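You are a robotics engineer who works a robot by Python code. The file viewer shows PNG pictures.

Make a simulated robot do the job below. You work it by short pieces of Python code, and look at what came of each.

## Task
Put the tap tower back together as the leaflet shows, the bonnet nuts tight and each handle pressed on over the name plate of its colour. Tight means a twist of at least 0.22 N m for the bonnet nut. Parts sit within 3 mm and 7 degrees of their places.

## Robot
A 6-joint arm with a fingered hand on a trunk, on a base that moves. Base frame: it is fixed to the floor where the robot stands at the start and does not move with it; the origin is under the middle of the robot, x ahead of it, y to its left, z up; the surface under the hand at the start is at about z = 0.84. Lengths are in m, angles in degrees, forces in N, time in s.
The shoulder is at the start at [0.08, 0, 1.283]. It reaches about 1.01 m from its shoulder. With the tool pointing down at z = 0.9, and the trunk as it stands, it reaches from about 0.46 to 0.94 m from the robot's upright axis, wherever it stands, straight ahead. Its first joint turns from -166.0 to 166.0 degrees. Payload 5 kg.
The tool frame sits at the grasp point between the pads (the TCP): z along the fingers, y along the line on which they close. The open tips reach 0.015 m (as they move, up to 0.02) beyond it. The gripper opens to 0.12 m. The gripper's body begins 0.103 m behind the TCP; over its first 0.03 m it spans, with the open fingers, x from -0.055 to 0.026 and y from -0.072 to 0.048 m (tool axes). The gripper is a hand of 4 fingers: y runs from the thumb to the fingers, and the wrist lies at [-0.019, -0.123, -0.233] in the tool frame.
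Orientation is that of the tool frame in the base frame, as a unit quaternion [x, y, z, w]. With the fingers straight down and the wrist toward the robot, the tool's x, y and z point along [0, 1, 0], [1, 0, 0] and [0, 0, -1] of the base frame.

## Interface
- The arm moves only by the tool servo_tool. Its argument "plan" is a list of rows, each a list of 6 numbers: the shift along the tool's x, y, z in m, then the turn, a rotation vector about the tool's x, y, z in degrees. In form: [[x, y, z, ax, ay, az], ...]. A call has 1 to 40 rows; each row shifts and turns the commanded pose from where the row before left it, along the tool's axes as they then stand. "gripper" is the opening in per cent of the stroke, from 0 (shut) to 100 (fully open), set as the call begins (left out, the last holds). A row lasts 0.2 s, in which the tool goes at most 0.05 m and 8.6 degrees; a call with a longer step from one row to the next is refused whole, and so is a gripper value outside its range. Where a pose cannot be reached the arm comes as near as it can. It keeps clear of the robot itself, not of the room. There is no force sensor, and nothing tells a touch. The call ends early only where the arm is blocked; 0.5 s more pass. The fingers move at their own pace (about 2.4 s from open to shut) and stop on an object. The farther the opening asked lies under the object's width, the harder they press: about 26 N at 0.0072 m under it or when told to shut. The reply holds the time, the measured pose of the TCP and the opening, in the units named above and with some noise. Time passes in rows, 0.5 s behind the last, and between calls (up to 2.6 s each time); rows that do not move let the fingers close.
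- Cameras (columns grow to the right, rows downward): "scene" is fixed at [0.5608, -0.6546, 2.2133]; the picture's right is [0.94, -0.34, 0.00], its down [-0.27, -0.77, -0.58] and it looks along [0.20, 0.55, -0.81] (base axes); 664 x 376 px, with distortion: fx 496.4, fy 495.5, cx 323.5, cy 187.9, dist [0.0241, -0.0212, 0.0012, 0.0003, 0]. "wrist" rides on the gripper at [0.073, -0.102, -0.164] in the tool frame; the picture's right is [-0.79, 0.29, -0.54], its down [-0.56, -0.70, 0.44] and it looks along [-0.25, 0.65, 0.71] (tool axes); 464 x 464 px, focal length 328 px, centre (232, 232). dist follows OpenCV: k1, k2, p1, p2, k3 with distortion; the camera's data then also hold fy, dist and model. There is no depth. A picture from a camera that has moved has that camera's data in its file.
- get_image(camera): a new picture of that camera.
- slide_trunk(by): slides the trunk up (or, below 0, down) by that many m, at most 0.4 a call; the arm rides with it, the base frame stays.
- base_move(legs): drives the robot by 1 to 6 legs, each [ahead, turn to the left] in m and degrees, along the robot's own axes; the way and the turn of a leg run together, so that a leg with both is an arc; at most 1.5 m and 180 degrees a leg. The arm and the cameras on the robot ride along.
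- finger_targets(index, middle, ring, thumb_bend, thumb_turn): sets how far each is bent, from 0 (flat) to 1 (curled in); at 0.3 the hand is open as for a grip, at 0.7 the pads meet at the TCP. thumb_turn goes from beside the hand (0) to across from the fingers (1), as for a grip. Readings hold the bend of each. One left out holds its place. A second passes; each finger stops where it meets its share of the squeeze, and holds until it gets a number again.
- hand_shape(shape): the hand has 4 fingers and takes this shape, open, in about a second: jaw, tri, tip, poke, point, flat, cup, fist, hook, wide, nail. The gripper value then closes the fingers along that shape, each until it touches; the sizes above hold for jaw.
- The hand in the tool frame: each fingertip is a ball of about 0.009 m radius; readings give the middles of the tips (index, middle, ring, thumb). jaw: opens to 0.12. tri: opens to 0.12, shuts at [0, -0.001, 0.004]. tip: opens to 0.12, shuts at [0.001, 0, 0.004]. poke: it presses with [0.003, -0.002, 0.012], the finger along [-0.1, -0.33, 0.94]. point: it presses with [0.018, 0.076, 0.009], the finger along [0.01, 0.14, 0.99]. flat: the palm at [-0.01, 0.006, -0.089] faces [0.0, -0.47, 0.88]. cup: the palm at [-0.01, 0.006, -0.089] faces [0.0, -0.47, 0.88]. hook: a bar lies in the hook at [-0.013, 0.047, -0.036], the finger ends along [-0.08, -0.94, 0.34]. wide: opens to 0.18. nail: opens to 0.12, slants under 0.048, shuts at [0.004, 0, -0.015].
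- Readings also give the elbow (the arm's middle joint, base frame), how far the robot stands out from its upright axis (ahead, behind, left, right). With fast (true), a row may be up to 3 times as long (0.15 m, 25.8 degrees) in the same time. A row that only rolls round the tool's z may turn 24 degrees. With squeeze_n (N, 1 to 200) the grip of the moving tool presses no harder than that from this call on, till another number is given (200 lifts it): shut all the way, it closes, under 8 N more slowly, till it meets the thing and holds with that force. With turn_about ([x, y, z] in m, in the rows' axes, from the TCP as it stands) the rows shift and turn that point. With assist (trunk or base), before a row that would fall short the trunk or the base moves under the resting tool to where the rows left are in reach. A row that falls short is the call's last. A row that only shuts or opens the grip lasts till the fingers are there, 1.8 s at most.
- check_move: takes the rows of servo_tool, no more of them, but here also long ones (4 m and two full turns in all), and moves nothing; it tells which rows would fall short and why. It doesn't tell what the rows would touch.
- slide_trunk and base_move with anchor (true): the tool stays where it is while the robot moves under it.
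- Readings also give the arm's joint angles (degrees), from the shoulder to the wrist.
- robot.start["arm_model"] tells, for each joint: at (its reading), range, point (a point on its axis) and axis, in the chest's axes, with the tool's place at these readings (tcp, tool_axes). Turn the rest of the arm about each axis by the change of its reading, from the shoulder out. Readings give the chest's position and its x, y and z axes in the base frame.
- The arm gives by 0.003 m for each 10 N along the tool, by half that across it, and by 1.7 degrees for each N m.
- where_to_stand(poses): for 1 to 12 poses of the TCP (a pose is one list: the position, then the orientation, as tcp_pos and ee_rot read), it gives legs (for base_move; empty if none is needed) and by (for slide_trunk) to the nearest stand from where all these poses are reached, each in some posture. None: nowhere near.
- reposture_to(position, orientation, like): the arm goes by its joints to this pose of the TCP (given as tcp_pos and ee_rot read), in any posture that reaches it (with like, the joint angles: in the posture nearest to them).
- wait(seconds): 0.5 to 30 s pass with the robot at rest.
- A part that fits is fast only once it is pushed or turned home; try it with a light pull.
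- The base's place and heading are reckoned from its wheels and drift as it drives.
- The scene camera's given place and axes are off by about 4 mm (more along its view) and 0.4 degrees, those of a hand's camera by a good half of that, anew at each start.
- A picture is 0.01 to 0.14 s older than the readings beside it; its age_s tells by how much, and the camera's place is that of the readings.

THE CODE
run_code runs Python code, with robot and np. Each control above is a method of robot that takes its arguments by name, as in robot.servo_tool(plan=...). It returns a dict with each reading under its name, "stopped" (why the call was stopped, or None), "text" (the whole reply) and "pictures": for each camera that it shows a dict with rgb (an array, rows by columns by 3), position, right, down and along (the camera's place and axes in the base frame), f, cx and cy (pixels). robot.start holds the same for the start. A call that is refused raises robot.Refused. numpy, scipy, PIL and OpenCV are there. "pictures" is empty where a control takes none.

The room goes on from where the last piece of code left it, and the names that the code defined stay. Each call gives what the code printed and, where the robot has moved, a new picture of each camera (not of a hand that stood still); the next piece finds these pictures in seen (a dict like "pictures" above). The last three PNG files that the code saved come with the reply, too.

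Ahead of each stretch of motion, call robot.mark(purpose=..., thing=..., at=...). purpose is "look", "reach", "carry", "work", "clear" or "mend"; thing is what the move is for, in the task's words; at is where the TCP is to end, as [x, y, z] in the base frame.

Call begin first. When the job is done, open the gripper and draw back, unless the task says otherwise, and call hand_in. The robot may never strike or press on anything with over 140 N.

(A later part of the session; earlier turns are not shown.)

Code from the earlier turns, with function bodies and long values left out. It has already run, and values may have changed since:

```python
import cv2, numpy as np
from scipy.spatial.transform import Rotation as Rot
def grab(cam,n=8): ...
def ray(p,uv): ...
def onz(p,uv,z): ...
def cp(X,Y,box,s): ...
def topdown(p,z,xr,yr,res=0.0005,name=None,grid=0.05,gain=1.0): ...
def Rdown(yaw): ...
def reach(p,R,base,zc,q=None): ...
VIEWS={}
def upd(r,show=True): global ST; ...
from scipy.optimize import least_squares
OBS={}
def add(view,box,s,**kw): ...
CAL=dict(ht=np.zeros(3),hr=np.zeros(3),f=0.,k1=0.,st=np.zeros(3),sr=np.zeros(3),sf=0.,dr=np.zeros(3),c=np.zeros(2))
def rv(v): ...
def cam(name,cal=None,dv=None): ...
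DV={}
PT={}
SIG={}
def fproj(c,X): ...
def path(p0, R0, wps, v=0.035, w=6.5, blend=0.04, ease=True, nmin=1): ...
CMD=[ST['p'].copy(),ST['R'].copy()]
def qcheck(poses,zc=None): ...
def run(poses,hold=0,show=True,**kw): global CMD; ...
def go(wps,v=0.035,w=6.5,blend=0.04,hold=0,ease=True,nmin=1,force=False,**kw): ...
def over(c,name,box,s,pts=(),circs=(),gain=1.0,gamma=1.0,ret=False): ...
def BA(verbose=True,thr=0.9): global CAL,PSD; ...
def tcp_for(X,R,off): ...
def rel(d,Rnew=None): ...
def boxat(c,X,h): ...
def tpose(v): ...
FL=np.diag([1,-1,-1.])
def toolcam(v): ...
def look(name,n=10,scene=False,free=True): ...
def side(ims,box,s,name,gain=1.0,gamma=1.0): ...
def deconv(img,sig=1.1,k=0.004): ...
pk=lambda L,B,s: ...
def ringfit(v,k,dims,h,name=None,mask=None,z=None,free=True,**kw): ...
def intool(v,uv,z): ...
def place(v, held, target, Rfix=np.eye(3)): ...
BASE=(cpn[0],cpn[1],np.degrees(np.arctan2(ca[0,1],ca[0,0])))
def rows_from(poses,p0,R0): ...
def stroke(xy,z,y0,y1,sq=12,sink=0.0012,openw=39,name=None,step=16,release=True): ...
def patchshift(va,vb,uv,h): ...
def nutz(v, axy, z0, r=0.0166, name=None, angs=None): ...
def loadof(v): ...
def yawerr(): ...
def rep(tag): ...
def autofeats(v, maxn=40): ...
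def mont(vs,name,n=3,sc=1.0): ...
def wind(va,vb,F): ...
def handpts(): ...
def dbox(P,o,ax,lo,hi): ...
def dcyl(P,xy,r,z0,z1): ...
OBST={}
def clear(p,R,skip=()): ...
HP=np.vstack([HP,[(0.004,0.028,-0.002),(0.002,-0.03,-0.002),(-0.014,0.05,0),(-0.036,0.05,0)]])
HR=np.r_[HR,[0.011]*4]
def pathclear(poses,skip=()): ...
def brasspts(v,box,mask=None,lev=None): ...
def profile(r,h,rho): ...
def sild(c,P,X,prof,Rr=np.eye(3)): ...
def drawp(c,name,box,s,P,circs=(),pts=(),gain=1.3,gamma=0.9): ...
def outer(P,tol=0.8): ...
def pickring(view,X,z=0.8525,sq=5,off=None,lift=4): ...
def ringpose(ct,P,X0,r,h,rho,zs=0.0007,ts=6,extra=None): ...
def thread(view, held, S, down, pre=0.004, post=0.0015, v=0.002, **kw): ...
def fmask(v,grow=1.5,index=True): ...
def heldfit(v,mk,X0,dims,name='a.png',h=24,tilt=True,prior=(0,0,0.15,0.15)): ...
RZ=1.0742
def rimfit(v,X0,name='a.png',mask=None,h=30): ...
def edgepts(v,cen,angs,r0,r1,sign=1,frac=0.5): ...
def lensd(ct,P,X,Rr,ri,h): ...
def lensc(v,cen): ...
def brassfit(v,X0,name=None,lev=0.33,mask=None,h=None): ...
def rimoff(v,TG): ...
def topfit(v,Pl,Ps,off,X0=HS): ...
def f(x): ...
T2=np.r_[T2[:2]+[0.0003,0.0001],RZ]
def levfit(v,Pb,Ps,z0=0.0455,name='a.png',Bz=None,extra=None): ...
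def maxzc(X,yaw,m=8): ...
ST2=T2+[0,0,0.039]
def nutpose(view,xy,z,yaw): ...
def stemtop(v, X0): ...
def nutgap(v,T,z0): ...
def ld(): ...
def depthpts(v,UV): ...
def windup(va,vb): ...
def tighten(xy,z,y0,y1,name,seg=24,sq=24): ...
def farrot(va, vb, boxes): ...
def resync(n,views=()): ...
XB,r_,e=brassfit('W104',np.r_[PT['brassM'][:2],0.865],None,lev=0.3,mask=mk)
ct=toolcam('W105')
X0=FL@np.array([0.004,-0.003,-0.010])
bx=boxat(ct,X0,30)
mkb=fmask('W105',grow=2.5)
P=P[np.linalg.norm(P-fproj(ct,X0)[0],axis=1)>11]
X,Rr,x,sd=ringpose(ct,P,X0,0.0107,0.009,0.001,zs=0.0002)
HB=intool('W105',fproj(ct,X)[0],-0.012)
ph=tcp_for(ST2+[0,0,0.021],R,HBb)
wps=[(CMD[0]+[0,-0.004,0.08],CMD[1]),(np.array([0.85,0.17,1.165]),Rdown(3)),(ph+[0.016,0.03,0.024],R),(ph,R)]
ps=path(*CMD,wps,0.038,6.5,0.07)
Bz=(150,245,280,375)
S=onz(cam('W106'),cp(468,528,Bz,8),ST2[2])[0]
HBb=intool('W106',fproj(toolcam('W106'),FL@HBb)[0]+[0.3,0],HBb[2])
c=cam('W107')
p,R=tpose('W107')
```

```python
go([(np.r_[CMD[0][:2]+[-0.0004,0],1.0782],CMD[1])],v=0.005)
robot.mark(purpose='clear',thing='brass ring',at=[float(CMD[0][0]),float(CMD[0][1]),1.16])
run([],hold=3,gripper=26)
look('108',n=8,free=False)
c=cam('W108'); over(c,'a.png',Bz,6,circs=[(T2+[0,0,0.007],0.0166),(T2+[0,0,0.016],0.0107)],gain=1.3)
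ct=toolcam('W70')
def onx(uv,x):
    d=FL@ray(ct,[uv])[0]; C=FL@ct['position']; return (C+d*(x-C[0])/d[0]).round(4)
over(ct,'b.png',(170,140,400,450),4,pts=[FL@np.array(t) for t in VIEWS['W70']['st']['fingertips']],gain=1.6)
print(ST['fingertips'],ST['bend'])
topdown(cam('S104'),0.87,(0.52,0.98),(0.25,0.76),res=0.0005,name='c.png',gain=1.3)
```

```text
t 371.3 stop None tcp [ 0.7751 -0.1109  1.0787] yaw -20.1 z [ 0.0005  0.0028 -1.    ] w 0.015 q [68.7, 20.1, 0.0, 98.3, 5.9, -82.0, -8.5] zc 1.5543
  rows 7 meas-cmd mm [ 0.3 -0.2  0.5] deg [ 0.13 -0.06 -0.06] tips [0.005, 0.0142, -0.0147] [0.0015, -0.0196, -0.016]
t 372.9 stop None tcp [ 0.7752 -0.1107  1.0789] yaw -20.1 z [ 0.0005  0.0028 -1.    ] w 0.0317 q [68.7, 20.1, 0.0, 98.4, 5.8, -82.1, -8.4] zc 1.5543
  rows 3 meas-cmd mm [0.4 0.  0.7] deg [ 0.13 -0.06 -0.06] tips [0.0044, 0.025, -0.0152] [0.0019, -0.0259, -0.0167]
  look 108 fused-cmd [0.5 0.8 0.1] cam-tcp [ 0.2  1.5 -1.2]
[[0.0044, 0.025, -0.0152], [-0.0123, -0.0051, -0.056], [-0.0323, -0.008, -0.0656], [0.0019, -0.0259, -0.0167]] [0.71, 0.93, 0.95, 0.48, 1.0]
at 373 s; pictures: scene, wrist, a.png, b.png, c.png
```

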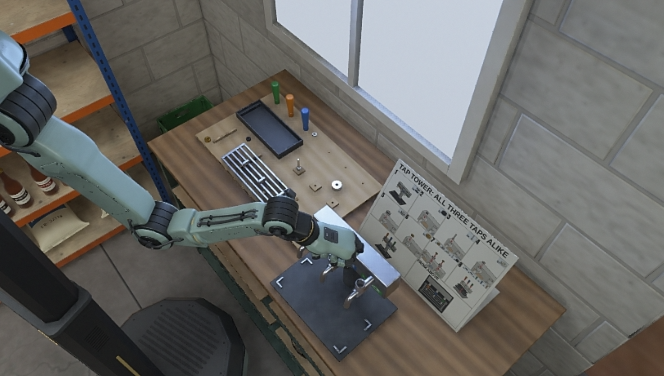

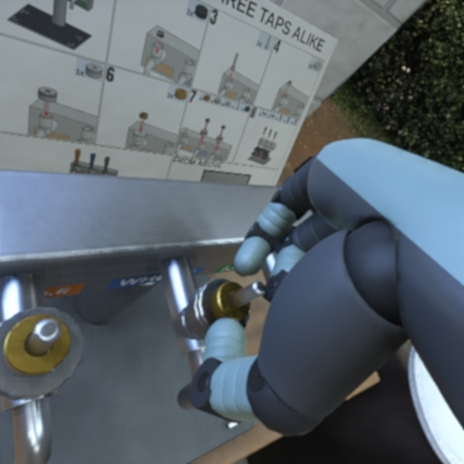

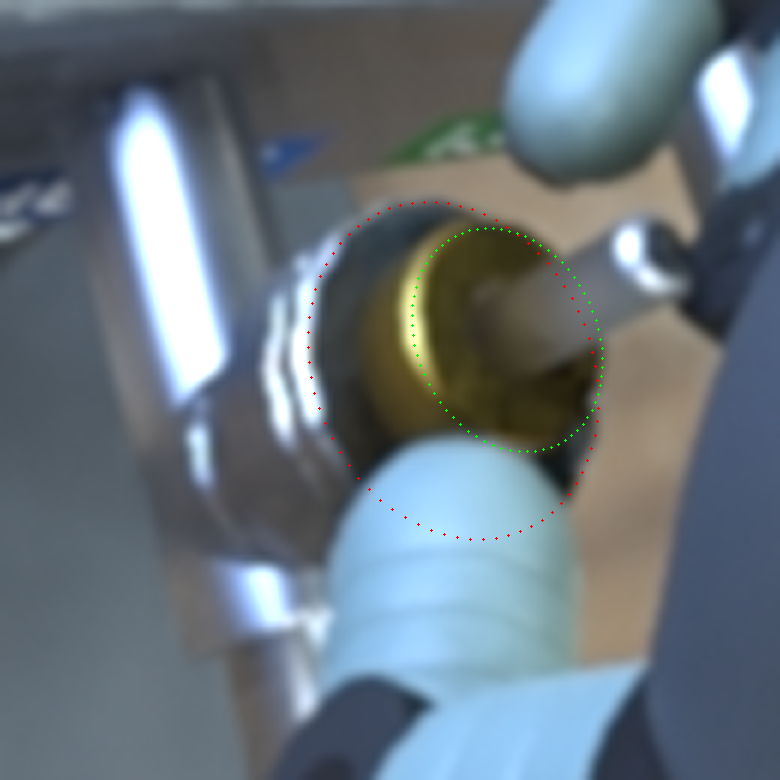

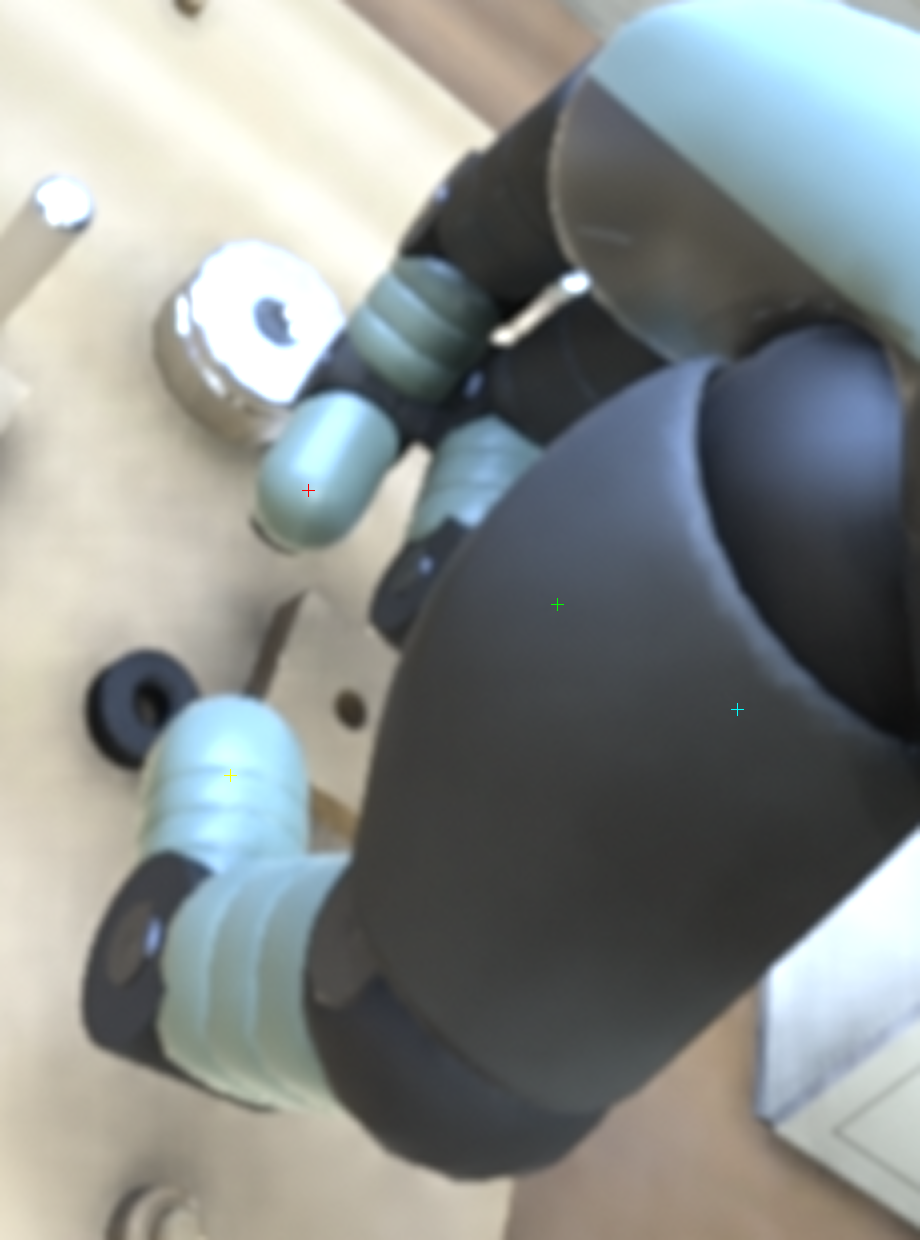

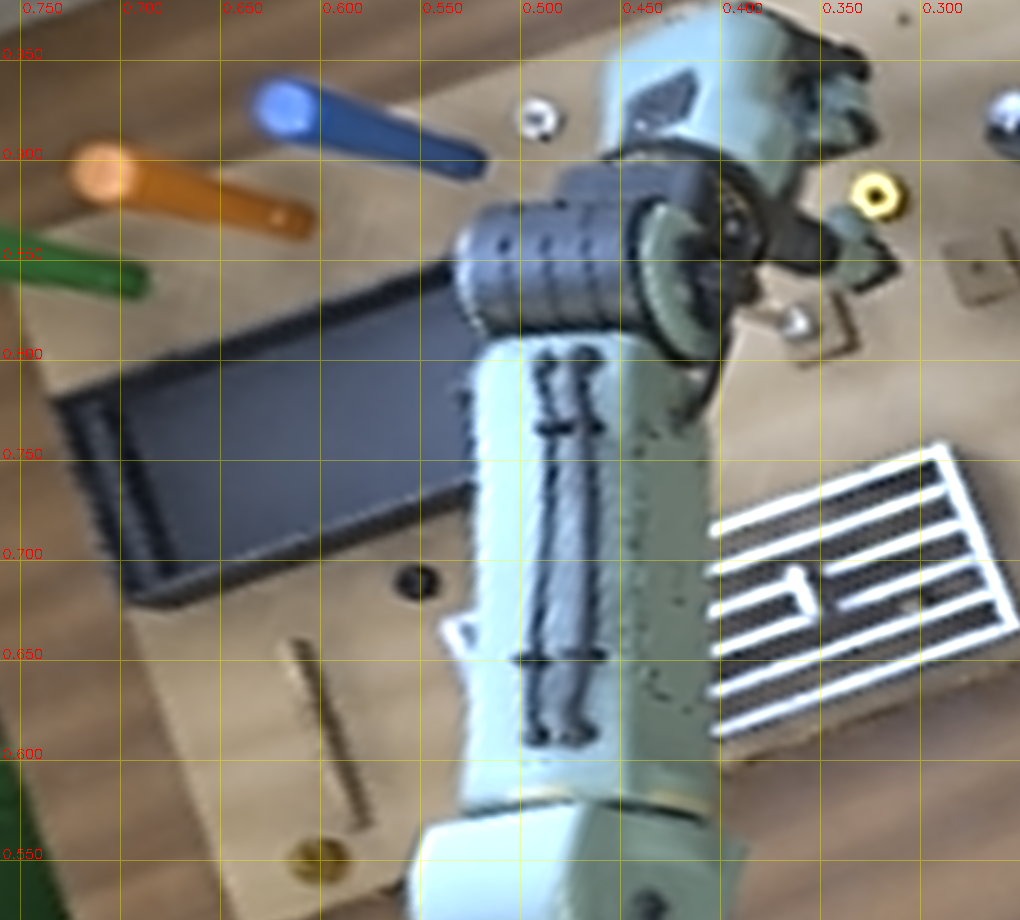

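```python
B=(170,140,400,450)
for nm,uv,x in (('iDIP',(365,385),0.006),('iPIP',(490,225),0.008),('mDIPpin',(418,585),-0.004),('mPIPpin',(470,385),-0.004),('tIPpin',(130,945),0.014),('tMPpin',(335,945),0.018),('iPIPpin',(430,205),0.018)): print(nm,onx(cp(*uv,B,4),x))
BA(False)
for k in ('sealB','trFL','trFR','trBR','trBL','trFLb','grBL','grBR','grFL','lev3','wash3','btop','brassF','st1a','st1b'): print(k,PT[k].round(4),PSD[k].round(1))
print(CAL['ht'],PT['tap1'],PT['tap2'],PT['tap3'])
over(cam('W3'),'a.png',(100,130,330,400),4,pts=[PT['sealB'],PT['trFL'],PT['grBL']],gain=1.7)
over(cam('W2'),'b.png',(0,160,240,464),4,pts=[PT['sealB'],PT['trFL'],PT['grBL'],PT['trFR'],PT['grFL']],gain=1.4)
```

```text
iDIP [ 0.006   0.0382 -0.0249]
iPIP [ 0.008   0.0532 -0.0518]
mDIPpin [-0.004   0.0015 -0.0376]
mPIPpin [-0.004   0.0381 -0.038 ]
tIPpin [ 0.014  -0.0532 -0.0294]
tMPpin [ 0.018  -0.0609 -0.074 ]
iPIPpin [ 0.018   0.0489 -0.0512]
sealB [0.6899 0.5614 0.8604] [1.  1.3 2.4]
trFL [0.6784 0.6871 0.8815] [1.2 1.1 1.6]
trFR [0.7664 0.4333 0.883 ] [0.8 0.6 1.1]
trBR [0.869 0.47  0.882] [0.9 1.  1.6]
trBL [0.7783 0.7213 0.8836] [1.2 1.  1.4]
trFLb [0.6767 0.6861 0.8566] [1.9 1.6 2.5]
grBL [0.6684 0.5287 0.8823] [0.9 1.1 2.3]
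grBR [0.7575 0.2843 0.878 ] [1.8 4.4 6.2]
grFL [0.5758 0.4939 0.8776] [0.8 1.  2.3]
lev3 [0.8173 0.3598 0.9204] [0.6 0.6 1.2]
wash3 [0.923  0.4996 0.8616] [1.1 1.1 1.6]
btop [0.9024 0.5367 0.9552] [1.3 2.7 3.1]
brassF [0.5501 0.6091 0.8624] [0.7 0.9 2.4]
st1a [0.6607 0.6183 0.8674] [1.1 0.7 1.7]
st1b [0.5696 0.5854 0.8603] [1.1 0.8 4.2]
[-0.0006  0.0043  0.0036] [ 0.7389 -0.0181  1.074 ] [ 0.7734 -0.1064  1.0746] [ 0.8078 -0.1944  1.0746]
at 373 s; pictures: a.png, b.png
```

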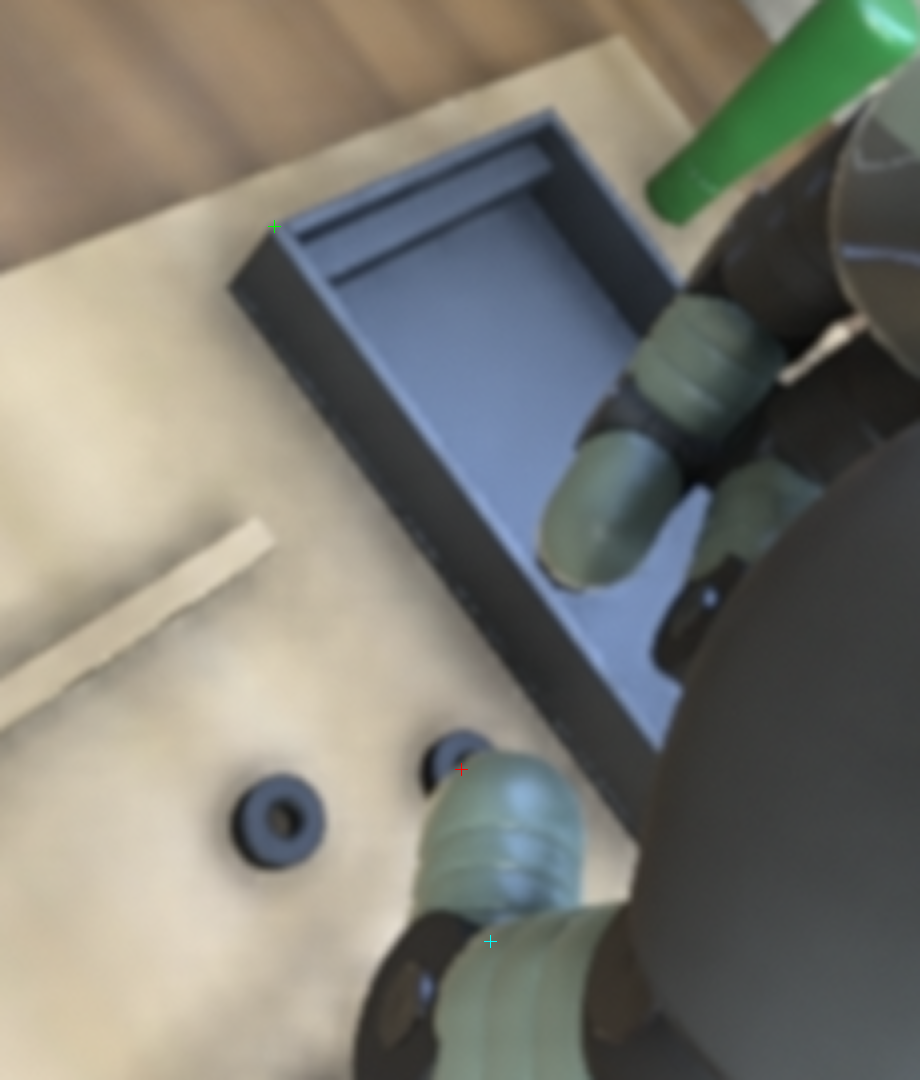

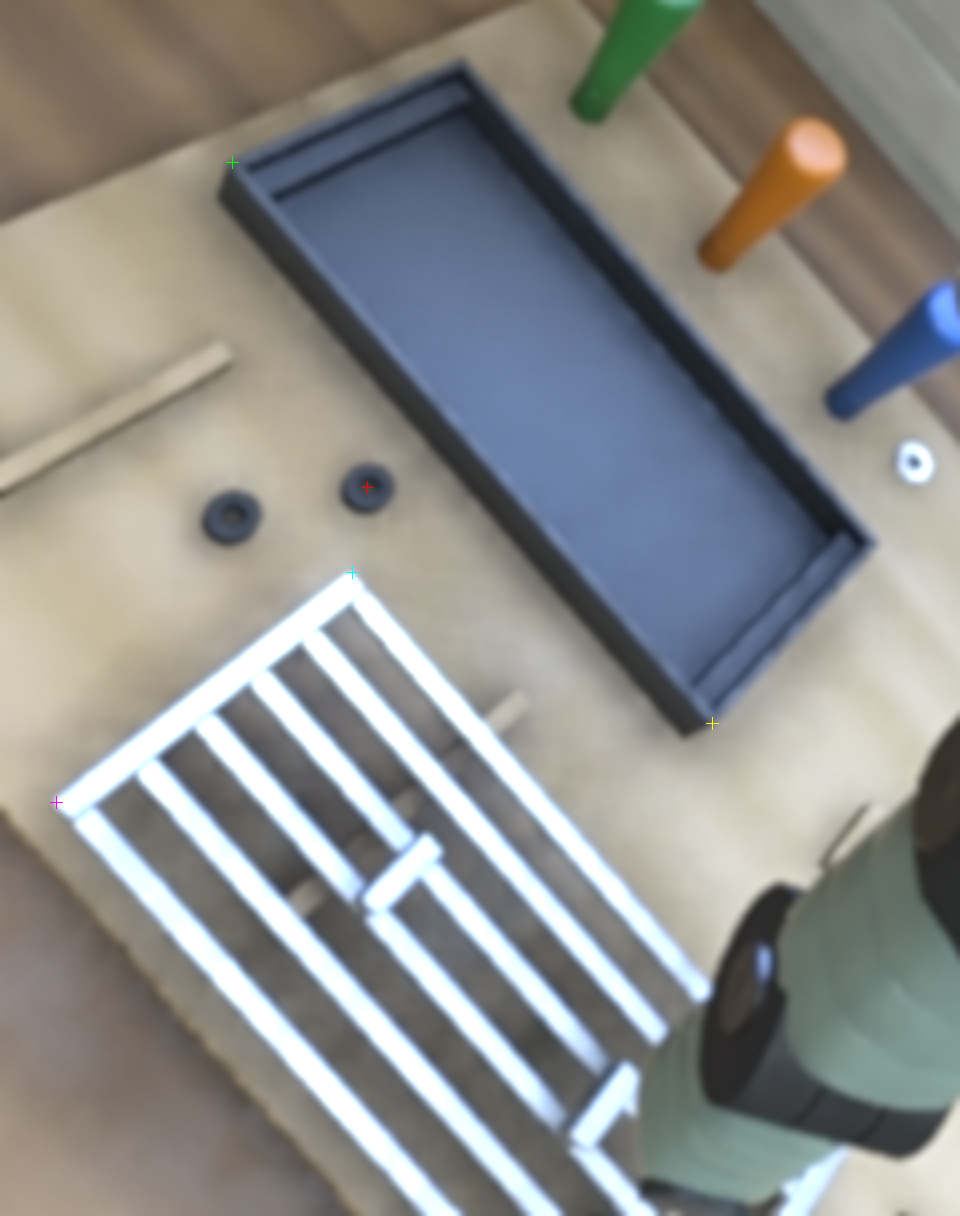

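```python
def caps(L):
    P=[];r=[]
    for a,b,ra,rb in L:
        for t in np.linspace(0,1,7): P.append(np.array(a)*(1-t)+np.array(b)*t); r.append(ra*(1-t)+rb*t)
    return np.array(P),np.array(r)
NP,NR=caps([((0.004,0.023,-0.015),(0.006,0.038,-0.025),.0095,.0105),((0.006,0.038,-0.025),(0.008,0.050,-0.052),.0105,.011),((0.008,0.050,-0.052),(0.008,0.035,-0.10),.011,.012),
 ((-0.013,0.0015,-0.0376),(-0.013,0.038,-0.038),.0105,.011),((-0.013,0.038,-0.038),(-0.014,0.035,-0.10),.011,.012),((-0.034,0.0,-0.042),(-0.035,0.036,-0.041),.0105,.011),((-0.035,0.036,-0.041),(-0.036,0.035,-0.10),.011,.012),
 ((0.003,-0.025,-0.016),(0.003,-0.053,-0.029),.010,.012),((0.003,-0.053,-0.029),(0.003,-0.061,-0.074),.012,.016),((0.003,-0.061,-0.074),(0.003,-0.05,-0.115),.018,.024),
 ((0.009,0.03,-0.10),(0.006,-0.04,-0.125),.019,.02),((-0.04,0.03,-0.10),(-0.04,-0.04,-0.13),.019,.02)])
NP=np.vstack([NP,HP[12:18]]); NR=np.r_[NR,HR[12:18]]
def slab(a,b,c_,z0,z1):
    u=np.r_[(b-a)[:2],0]; L=np.linalg.norm(u); u/=L; w=np.r_[(c_-a)[:2],0]; w-=u*(w@u); W=np.linalg.norm(w); w/=W
    return lambda P:dbox(P,np.r_[a[:2],0],[u,w,[0,0,1]],[0,0,z0],[L,W,z1])
OBST['tray']=slab(PT['trFL'],PT['trFR'],PT['trBL'],0.85,0.8835); OBST['grid']=slab(PT['grBL'],PT['grBR'],PT['grFL'],0.85,0.8815)
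for nm,k in (('hg','gtop'),('ho','otop'),('hb','btop')):
    OBST[nm]=lambda P,xy=PT[k][:2].copy():np.min([dcyl(P,xy,0.0085+0.0055*t,0.85+0.1*(t-0.2) if t else 0.85,0.857+0.099*t) for t in np.linspace(0,1,6)],0)
def nclear(p,R,skip=()):
    P=p+NP@R.T; out={k:(f(P)-NR).min() for k,f in OBST.items() if k not in skip}; k=min(out,key=out.get); return k,round(1000*out[k],1)
def lean(dy,dx=0): return rv([np.radians(dx),np.radians(-dy),0])
PIN=np.array([0.0037,-0.003,-0.005])
for nm,zc,ys in (('sealB',1.554,(75,85,95,100,105,110,115,120)),('wash3',1.40,(-20,-5,10,20,30,40,55,70))):
    for y in ys:
        row=[]
        for l in (0,4,8,12):
            R=Rdown(y)@lean(l if nm=='sealB' else -l); p=tcp_for(np.r_[PT[nm][:2],0.857],R,PIN); row.append(nclear(p,R))
        print(nm,y,row,int(reach(p,R,BASE,zc)[0]))
```

```text
sealB 75 [('grid', np.float64(-8.7)), ('grid', np.float64(-10.1)), ('grid', np.float64(-11.5)), ('grid', np.float64(-12.0))] 56
sealB 85 [('tray', np.float64(-4.5)), ('tray', np.float64(-3.4)), ('grid', np.float64(-4.1)), ('grid', np.float64(-5.7))] 53
sealB 95 [('tray', np.float64(-3.3)), ('tray', np.float64(-1.1)), ('tray', np.float64(1.2)), ('grid', np.float64(1.3))] 48
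sealB 100 [('tray', np.float64(-1.5)), ('tray', np.float64(1.1)), ('tray', np.float64(3.5)), ('grid', np.float64(5.2))] 45
sealB 105 [('tray', np.float64(-1.5)), ('tray', np.float64(1.1)), ('tray', np.float64(3.5)), ('tray', np.float64(5.8))] 41
sealB 110 [('tray', np.float64(-1.5)), ('tray', np.float64(1.1)), ('tray', np.float64(3.5)), ('tray', np.float64(5.8))] 37
sealB 115 [('tray', np.float64(-1.5)), ('tray', np.float64(1.1)), ('tray', np.float64(3.6)), ('tray', np.float64(6.3))] 31
sealB 120 [('tray', np.float64(-1.5)), ('tray', np.float64(1.3)), ('tray', np.float64(4.3)), ('tray', np.float64(7.1))] 23
wash3 -20 [('hb', np.float64(-3.5)), ('hb', np.float64(2.7)), ('tray', np.float64(8.9)), ('tray', np.float64(7.5))] 41
wash3 -5 [('hb', np.float64(3.5)), ('tray', np.float64(4.1)), ('tray', np.float64(3.2)), ('tray', np.float64(2.2))] 44
wash3 10 [('tray', np.float64(1.6)), ('tray', np.float64(1.2)), ('tray', np.float64(0.8)), ('tray', np.float64(0.3))] 42
wash3 20 [('tray', np.float64(1.1)), ('tray', np.float64(1.1)), ('tray', np.float64(1.0)), ('tray', np.float64(0.9))] 37
wash3 30 [('tray', np.float64(2.1)), ('tray', np.float64(2.5)), ('tray', np.float64(3.1)), ('tray', np.float64(3.9))] 27
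wash3 40 [('hb', np.float64(4.4)), ('tray', np.float64(7.6)), ('tray', np.float64(9.2)), ('tray', np.float64(10.7))] -99
wash3 55 [('hb', np.float64(0.2)), ('hb', np.float64(7.2)), ('hb', np.float64(14.1)), ('hb', np.float64(20.5))] -99
wash3 70 [('hb', np.float64(-5.8)), ('hb', np.float64(0.7)), ('hb', np.float64(7.3)), ('hb', np.float64(13.4))] -99
at 373 s; pictures: none, as the robot has not moved
```

```python
LS=lean(9); R=Rdown(110)@LS; ph=tcp_for(np.r_[PT['sealB'][:2],0.857+0.028],R,PIN); p0=CMD[0].copy()
wps=[(np.r_[p0[:2],1.165],CMD[1]),(np.array([0.78,0.12,1.15]),Rdown(15)),(np.array([0.715,0.48,1.03]),Rdown(85)@lean(7)),(ph+[0,0,0.06],R),(ph,R)]
ps=path(*CMD,wps,0.042,7.6,0.04); print([nclear(*a) for a in ps],qcheck(ps)); assert min(nclear(*a)[1] for a in ps[3:])>15
robot.mark(purpose='reach',thing='black seal',at=[float(ph[0]),float(ph[1]),0.853])
go(wps,v=0.042,w=7.6,blend=0.04,gripper=23,squeeze_n=200)
look('109',n=12,scene=True)
X,d,e=ringfit('W109',np.r_[PT['sealB'][:2],0.862],(0.0088,0.0037,0.006),24,'a.png',mask=fmask('W109')); print(X,d,e,tpose('W109')[1].T@(X-tpose('W109')[0]))
over(cam('W109'),'b.png',(0,0,464,464),2,pts=[PT['trFL'],PT['grBL'],PT['brassF'],PT['st1a']],gain=1.3)
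```

```text
[('stem2', np.float64(8.3)), ('stem2', np.float64(18.5)), ('stem2', np.float64(48.1)), ('stem2', np.float64(63.8)), ('stem1', np.float64(53.7)), ('stem1', np.float64(56.2)), ('stem1', np.float64(76.7)), ('stem1', np.float64(105.4)), ('stem1', np.float64(131.1)), ('stem1', np.float64(158.9)), ('stem1', np.float64(181.7)), ('stem1', np.float64(201.6)), ('lev3', np.float64(194.4)), ('lev3', np.float64(178.1)), ('lev3', np.float64(170.0)), ('lev3', np.float64(170.1)), ('lev3', np.float64(168.7)), ('tray', np.float64(154.2)), ('tray', np.float64(132.6)), ('tray', np.float64(107.1)), ('tray', np.float64(82.0)), ('tray', np.float64(51.8)), ('tray', np.float64(30.6)), ('tray', np.float64(23.4))] (array([31, 27, 22, 20, 19, 18, 17, 17, 18, 19, 20, 21, 23, 24, 25, 27, 28, 30, 32, 34, 37, 42, 46, 43]), array([  8.886 ,  31.9333,   0.    ,  44.8071,  38.584 , -66.2294, -95.6727]))
t 378.2 stop None tcp [0.6947 0.5652 0.8813] yaw 110.1 z [ 0.1462  0.0543 -0.9878] w 0.0275 q [8.9, 32.4, 0.0, 44.4, 38.6, -66.3, -95.7] zc 1.5543
  rows 24 meas-cmd mm [ 1.6 -0.5  0.7] deg [0.03 0.04 0.1 ] tips [0.0038, 0.0233, -0.0146] [0.0035, -0.0235, -0.0167]
  look 109 fused-cmd [0.3 0.1 0.1] cam-tcp [-0.5  2.   0.7]
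[0.6908 0.5611 0.862 ] [0.0089 0.0036 0.006 ] 3.4554126535170453 [ 0.0078 -0.0036  0.0186]
at 378 s; pictures: scene, wrist, a.png, b.png
```

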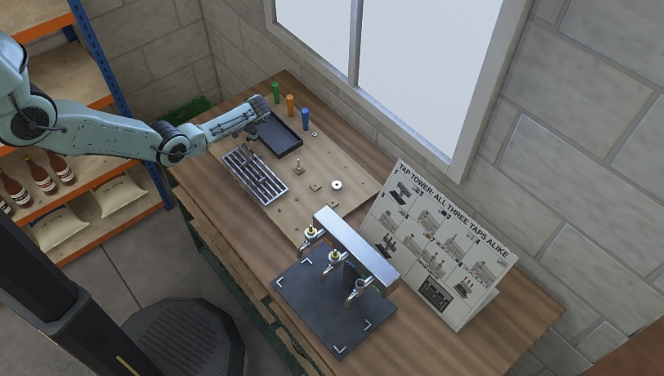

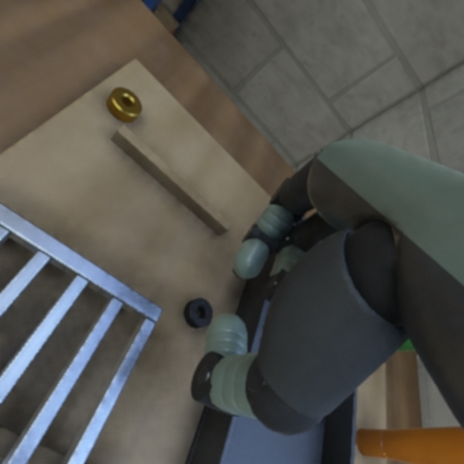

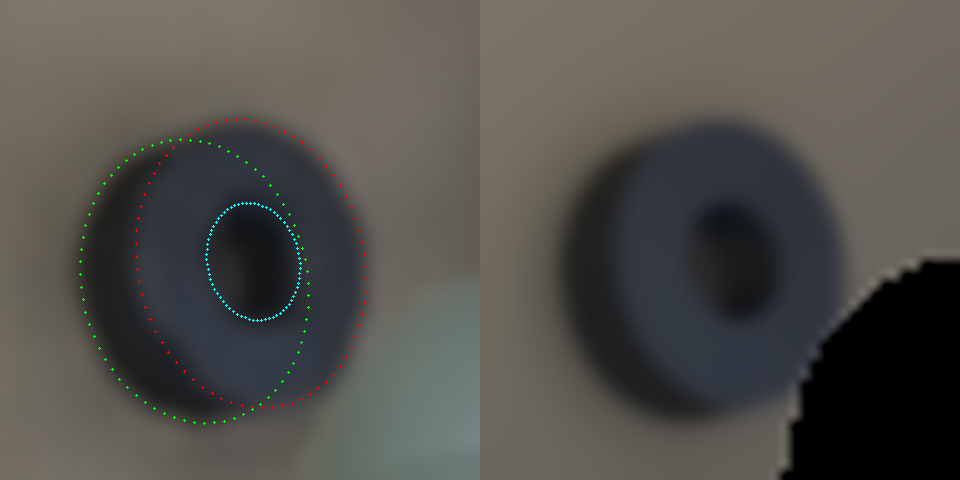

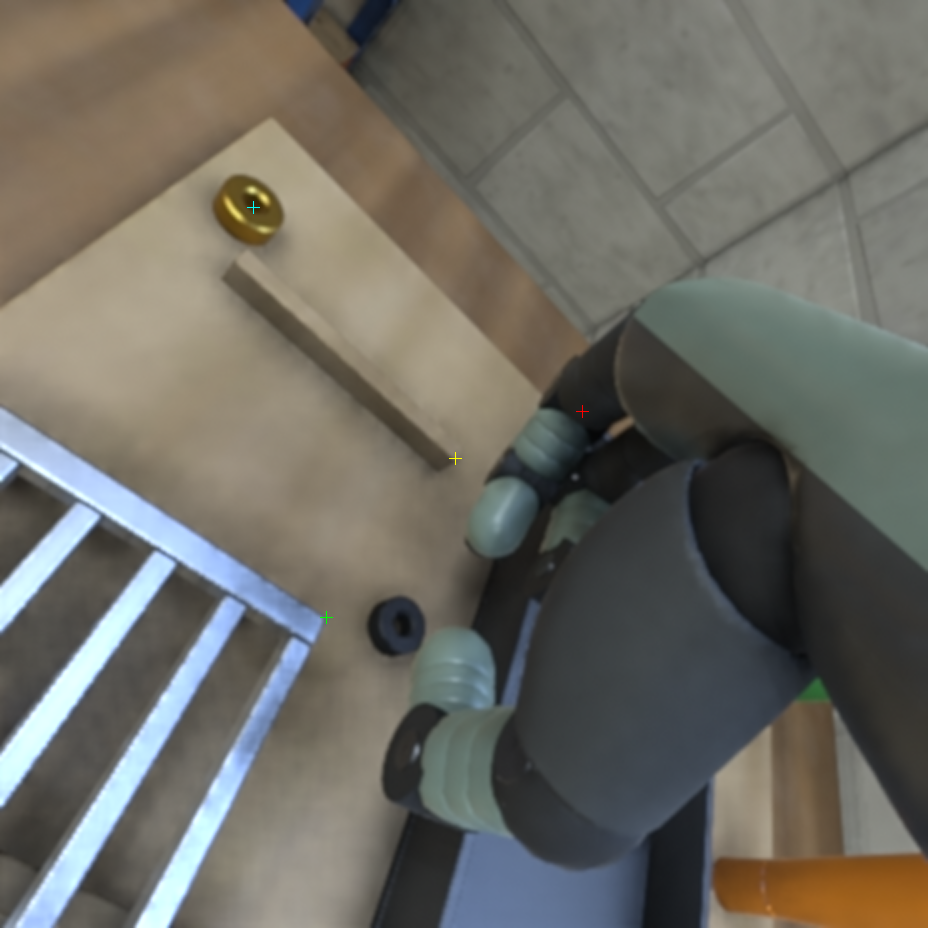

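```python
OBS[('W109','sealB')]=fproj(cam('W109'),X-[0,0,0.003])[0]; add('W109',(0,0,464,464),2,grBL=(325,619),brassF=(254,203)); SIG[('W109','brassF')]=1.5
uvS=fproj(cam('W109'),X)[0]; BA(False); print(PT['sealB'],PSD['sealB'],PT['grBL'],PT['brassF'],DV['W109'].round(4))
X=onz(cam('W109'),uvS,0.5*(0.862+PT['sealB'][2]+0.003))[0]; print(X)
p,R=place('W109',PIN,np.r_[X[:2],0.8578]); print(nclear(p,R))
go([(p+[0,0,0.010],R),(p,R)],v=0.008,blend=0.004)
look('110a',n=4,free=False)
run([],hold=1,gripper=0,squeeze_n=5)
go([rel([0,0,0.036])],v=0.008,ease=False)
t=np.array(ST['fingertips']); print('tips apart %.1f'%(1000*np.linalg.norm(t[0]-t[3])))
look('110',n=16)
side([VIEWS[v]['rgb'] for v in ('W110a','W110')],(180,230,300,370),6,'c.png',gain=1.8)
```

```text
[0.6905 0.5613 0.8594] [0.7726 1.29   2.1145] [0.6685 0.5286 0.8823] [0.5501 0.6086 0.864 ] [-0.0001  0.0002  0.     -0.     -0.0001  0.0001]
[0.6907 0.5613 0.8622]
('tray', np.float64(4.8))
t 379.7 stop None tcp [0.6943 0.5665 0.854 ] yaw 110.1 z [ 0.1466  0.0523 -0.9878] w 0.0275 q [8.9, 36.0, 0.0, 32.5, 41.2, -59.9, -101.7] zc 1.5543
  rows 6 meas-cmd mm [0.7 1.2 0.7] deg [-0.14 -0.    0.15] tips [0.0038, 0.0233, -0.0146] [0.0035, -0.0235, -0.0167]
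  look 110a fused-cmd [ 0.9  0.7 -0.4] cam-tcp [ 0.3 -1.  -2.1]
t 381.2 stop None tcp [0.6941 0.5664 0.8543] yaw 110.0 z [ 0.1467  0.0522 -0.9878] w 0.0118 q [8.9, 35.9, 0.0, 32.6, 41.2, -59.9, -101.6] zc 1.5543
  rows 1 meas-cmd mm [0.5 1.1 1. ] deg [-0.14  0.    0.04] tips [0.0048, 0.0134, -0.0149] [0.003, -0.019, -0.0171]
t 382.6 stop None tcp [0.6927 0.5667 0.8871] yaw 110.0 z [ 0.1467  0.0522 -0.9878] w 0.009 q [8.9, 31.7, 0.0, 46.6, 38.1, -67.4, -94.7] zc 1.5543
  rows 5 meas-cmd mm [-0.9  1.4 -2.2] deg [-0.14  0.    0.04] tips [0.0048, 0.0129, -0.0137] [0.0033, -0.0182, -0.0165]
tips apart 31.3
  look 110 fused-cmd [-0.2  0.4 -1.1] cam-tcp [ 0.6 -1.2 -1.7]
at 383 s; pictures: scene, wrist, c.png
```

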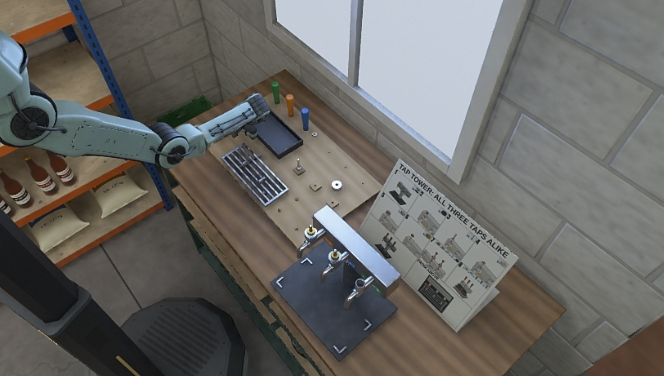

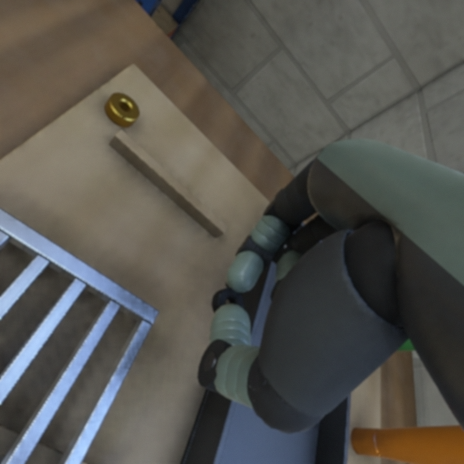

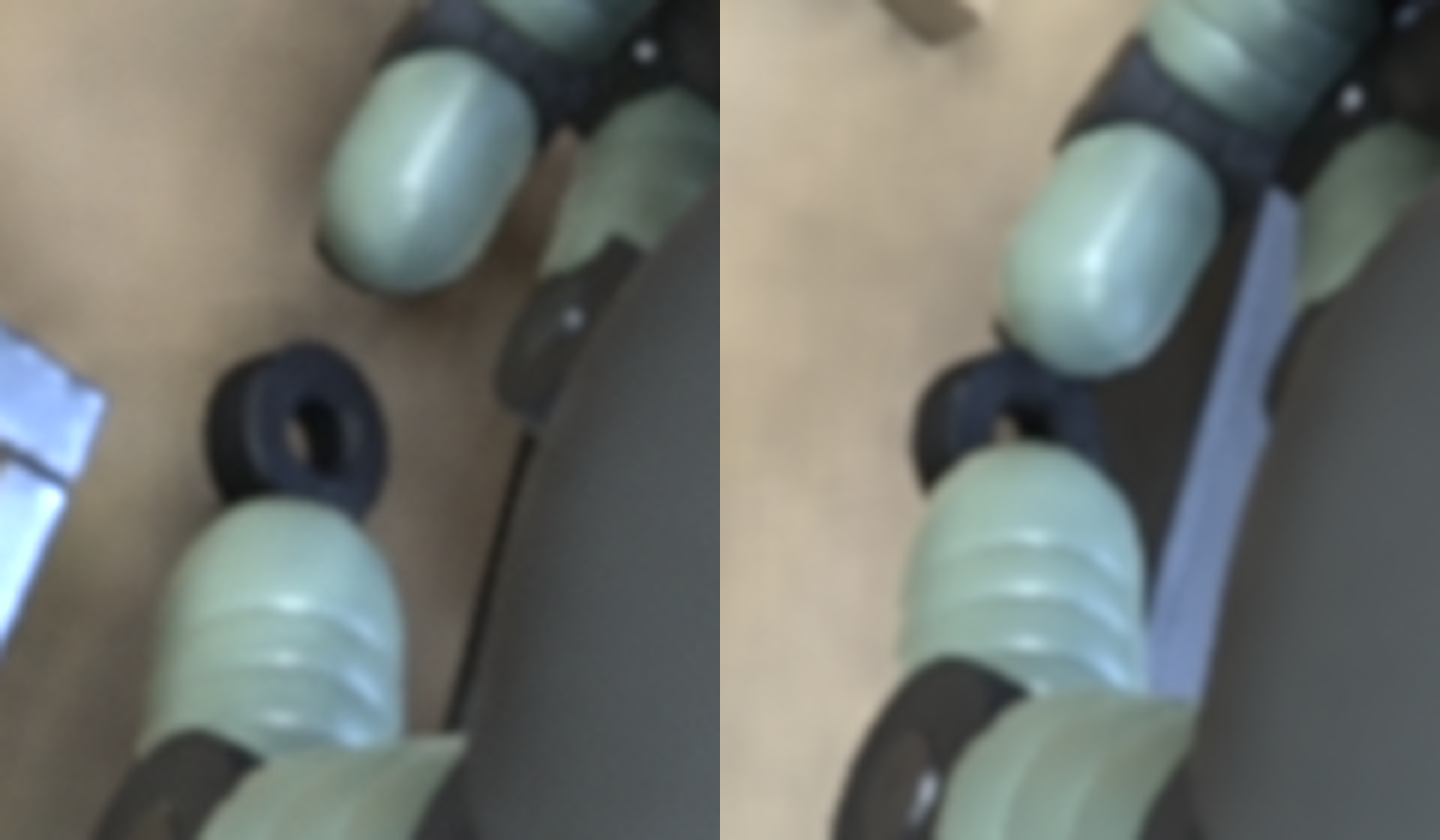

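```python
w=grab('wrist',24); VIEWS['W110']['rgb']=(w['rgb']*24+VIEWS['W110']['rgb']*16)/40
p,R=tpose('W110a'); Xt=R.T@(X-p); print('before closing, predicted',Xt.round(4),'up',(R.T@[0,0,1]).round(3))
print(heldfit('W110a',fmask('W110a'),Xt,(0.0088,0.0037,0.006),name='b.png',prior=(0,0,0.02,0.02)))
B=(180,230,300,370); ct=toolcam('W110'); cen=(228,302)
Ps=np.vstack([edgepts('W110',cen,range(105,215,5),10,20)])
c2=dict(ct); c2['rgb']=np.clip(deconv(ct['rgb'],k=0.01),0,255); drawp(c2,'a.png',(202,276,256,326),16,Ps,gain=3.2,gamma=1)
```

```text
before closing, predicted [ 0.0037 -0.0031 -0.01  ] up [-0.156 -0.001 -0.988]
(array([ 0.0029, -0.0031, -0.01  ]), array([-0.1099, -0.0606, -0.9921]), array([-3.4814, -6.3125]), 6.425460458456763)
at 383 s; pictures: b.png, a.png
```

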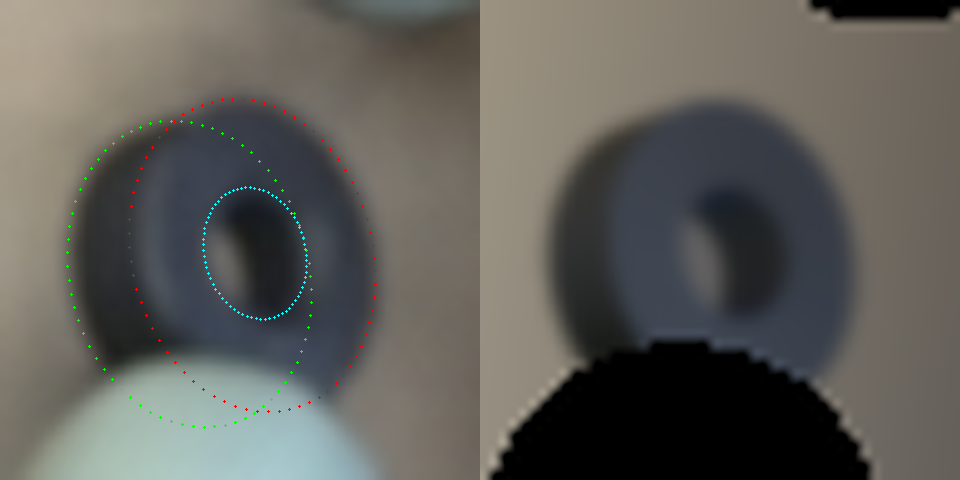

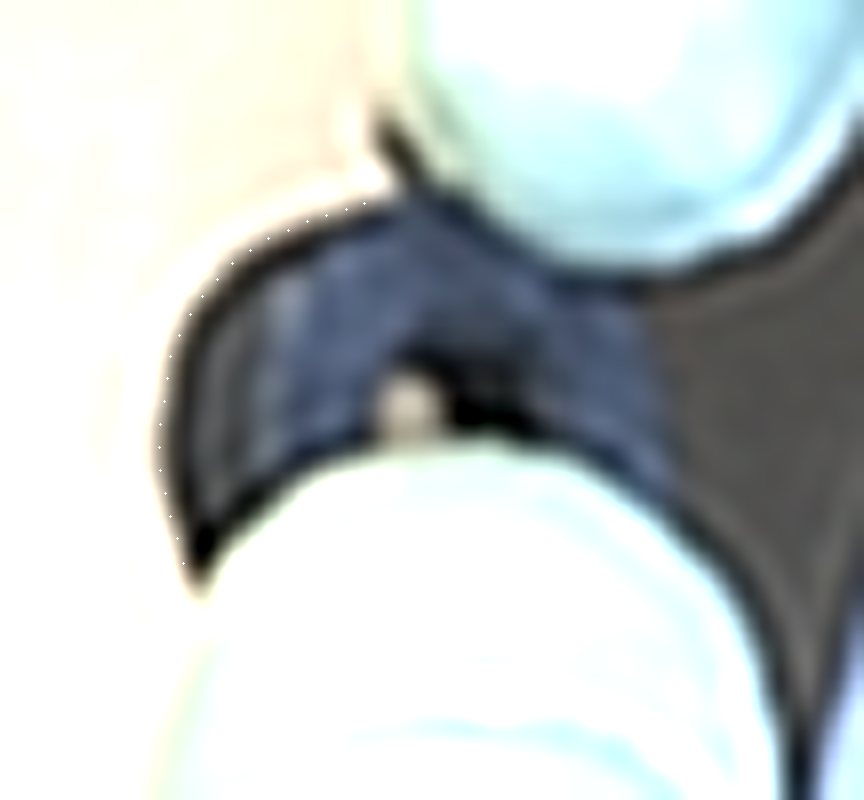

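```python
B=(202,276,256,326)
def sealpose(v,Ps,Ph,Pl,z,name,B,up0=(0,0)):
    ct=toolcam(v)
    def f(x):
        X=FL@np.r_[x[:2]/1000,z]; Rr=rv(np.radians([x[2],x[3],0]))
        return np.r_[sild(ct,Ps,X,profile(0.0088,0.006,0.0006),Rr)/0.3/np.sqrt(max(1,len(Ps)/12)),lensd(ct,Ph,X,Rr,0.0037,0.006)/0.5 if len(Ph) else [],sild(ct,Pl,X,[(0.0082,-0.0002)],Rr)/0.7 if len(Pl) else [],(x[2]-up0[0])/10,(x[3]-up0[1])/10]
    s=least_squares(f,[4,-3,0,0]); x=s.x; X=FL@np.r_[x[:2]/1000,z]; Rr=rv(np.radians([x[2],x[3],0]))
    print(v,'top',(FL@X).round(4),'up',(FL@Rr[:,2]).round(3),'bottom',(FL@(X-0.006*Rr[:,2])).round(4),'sd',np.sqrt(np.diag(np.linalg.inv(s.jac.T@s.jac))).round(1),'rms',np.sqrt(np.mean(s.fun**2)).round(2))
    c2=dict(ct); c2['rgb']=np.clip(deconv(ct['rgb'],k=0.01),0,255); drawp(c2,name,B,16,Ps,circs=[(X,0.0088,Rr),(X,0.0037,Rr),(X-Rr[:,2]*0.006,0.0037,Rr),(X-Rr[:,2]*0.006,0.0088,Rr)],gain=2.4,gamma=1)
    return FL@X,FL@Rr[:,2]
sp=sealpose('W110',np.vstack([Ps]+[pk([(640,305),(662,370),(680,460)],B,16)]*3),np.array(pk([(374,405),(385,375),(420,370),(447,405)],B,16)),np.array(pk([(300,290),(278,350),(268,430)],B,16)),-0.0095,'a.png',B)
```

```text
W110 top [ 0.0036 -0.0042 -0.0095] up [-0.019 -0.239 -0.971] bottom [ 0.0037 -0.0027 -0.0037] sd [0.1 0.2 2.5 1.6] rms 1.05
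at 383 s; pictures: a.png
```

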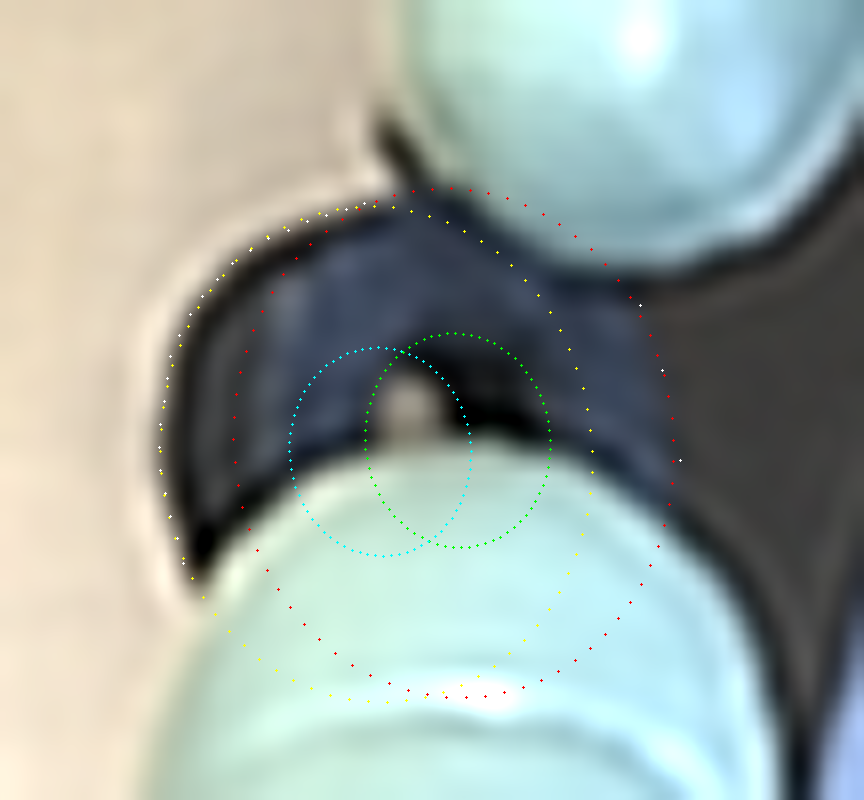

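```python
T3=np.r_[PT['tap3'][:2],RZ]; HS=np.array([0.0036,-0.0040,-0.0095]); UP=np.array([-0.04,-0.15,-0.988]); UP/=np.linalg.norm(UP); HSb=HS-0.006*UP
def level(R,up): return Rot.align_vectors([[0,0,1]],[R@up])[0].as_matrix()@R
R=level(Rdown(-25),UP); ph=tcp_for(T3+[0,0,0.066],R,HSb); print(R[:,2])
wps=[(CMD[0]+[0,0,0.07],CMD[1]),(np.array([0.73,0.44,1.09]),Rdown(80)@lean(6)),(np.array([0.815,0.08,1.165]),Rdown(10)),(ph+[0.012,0.04,0.02],R),(ph,R)]
ps=path(*CMD,wps,0.042,7.4,0.06); print([nclear(*a)[1].item() for a in ps],qcheck(ps)[0]); assert min(nclear(*a)[1] for a in ps)>24
robot.mark(purpose='carry',thing='black seal',at=[float(ph[0]),float(ph[1]),1.07])
go(wps,v=0.042,w=7.4,blend=0.06)
look('111',n=30)
rf=rimfit('W111',T3,'b.png')
ct=toolcam('W111'); c2=dict(ct); c2['rgb']=np.clip(deconv(ct['rgb'],k=0.01),0,255); Ps=edgepts('W111',cen,range(105,215,5),10,20); drawp(c2,'a.png',B,16,Ps,gain=2.4,gamma=1)
```

```text
[-0.1528  0.0271 -0.9879]
[35.9, 58.5, 92.3, 120.8, 148.9, 177.1, 194.1, 199.4, 201.0, 202.0, 210.0, 224.4, 202.4, 176.4, 150.3, 127.0, 105.3, 86.4, 73.1, 72.8, 63.4, 57.1, 65.3, 63.3, 57.3] [45 40 35 32 28 25 22 21 20 20 19 19 19 18 18 18 18 18 18 18 19 20 22 24 25]
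t 387.9 stop None tcp [ 0.8049 -0.1995  1.1369] yaw -25.1 z [-0.1536  0.0297 -0.9877] w 0.0089 q [72.5, 38.2, 0.0, 80.6, 2.2, -90.5, -8.6] zc 1.5543
  rows 25 meas-cmd mm [-3.5 -0.3  0.5] deg [0.15 0.05 0.01] tips [0.0048, 0.0129, -0.0137] [0.0033, -0.0182, -0.0165]
  look 111 fused-cmd [-1.  -0.2  0.2] cam-tcp [ 2.  -0.2  0.3]
   [0.78 0.4  0.  ] 13.02 57 0.27
   [0.8  0.74 0.  ] 11.7 54 0.27
   [0.85 0.95 0.  ] 10.22 59 0.36
at 388 s; pictures: scene, wrist, b.png, a.png
```

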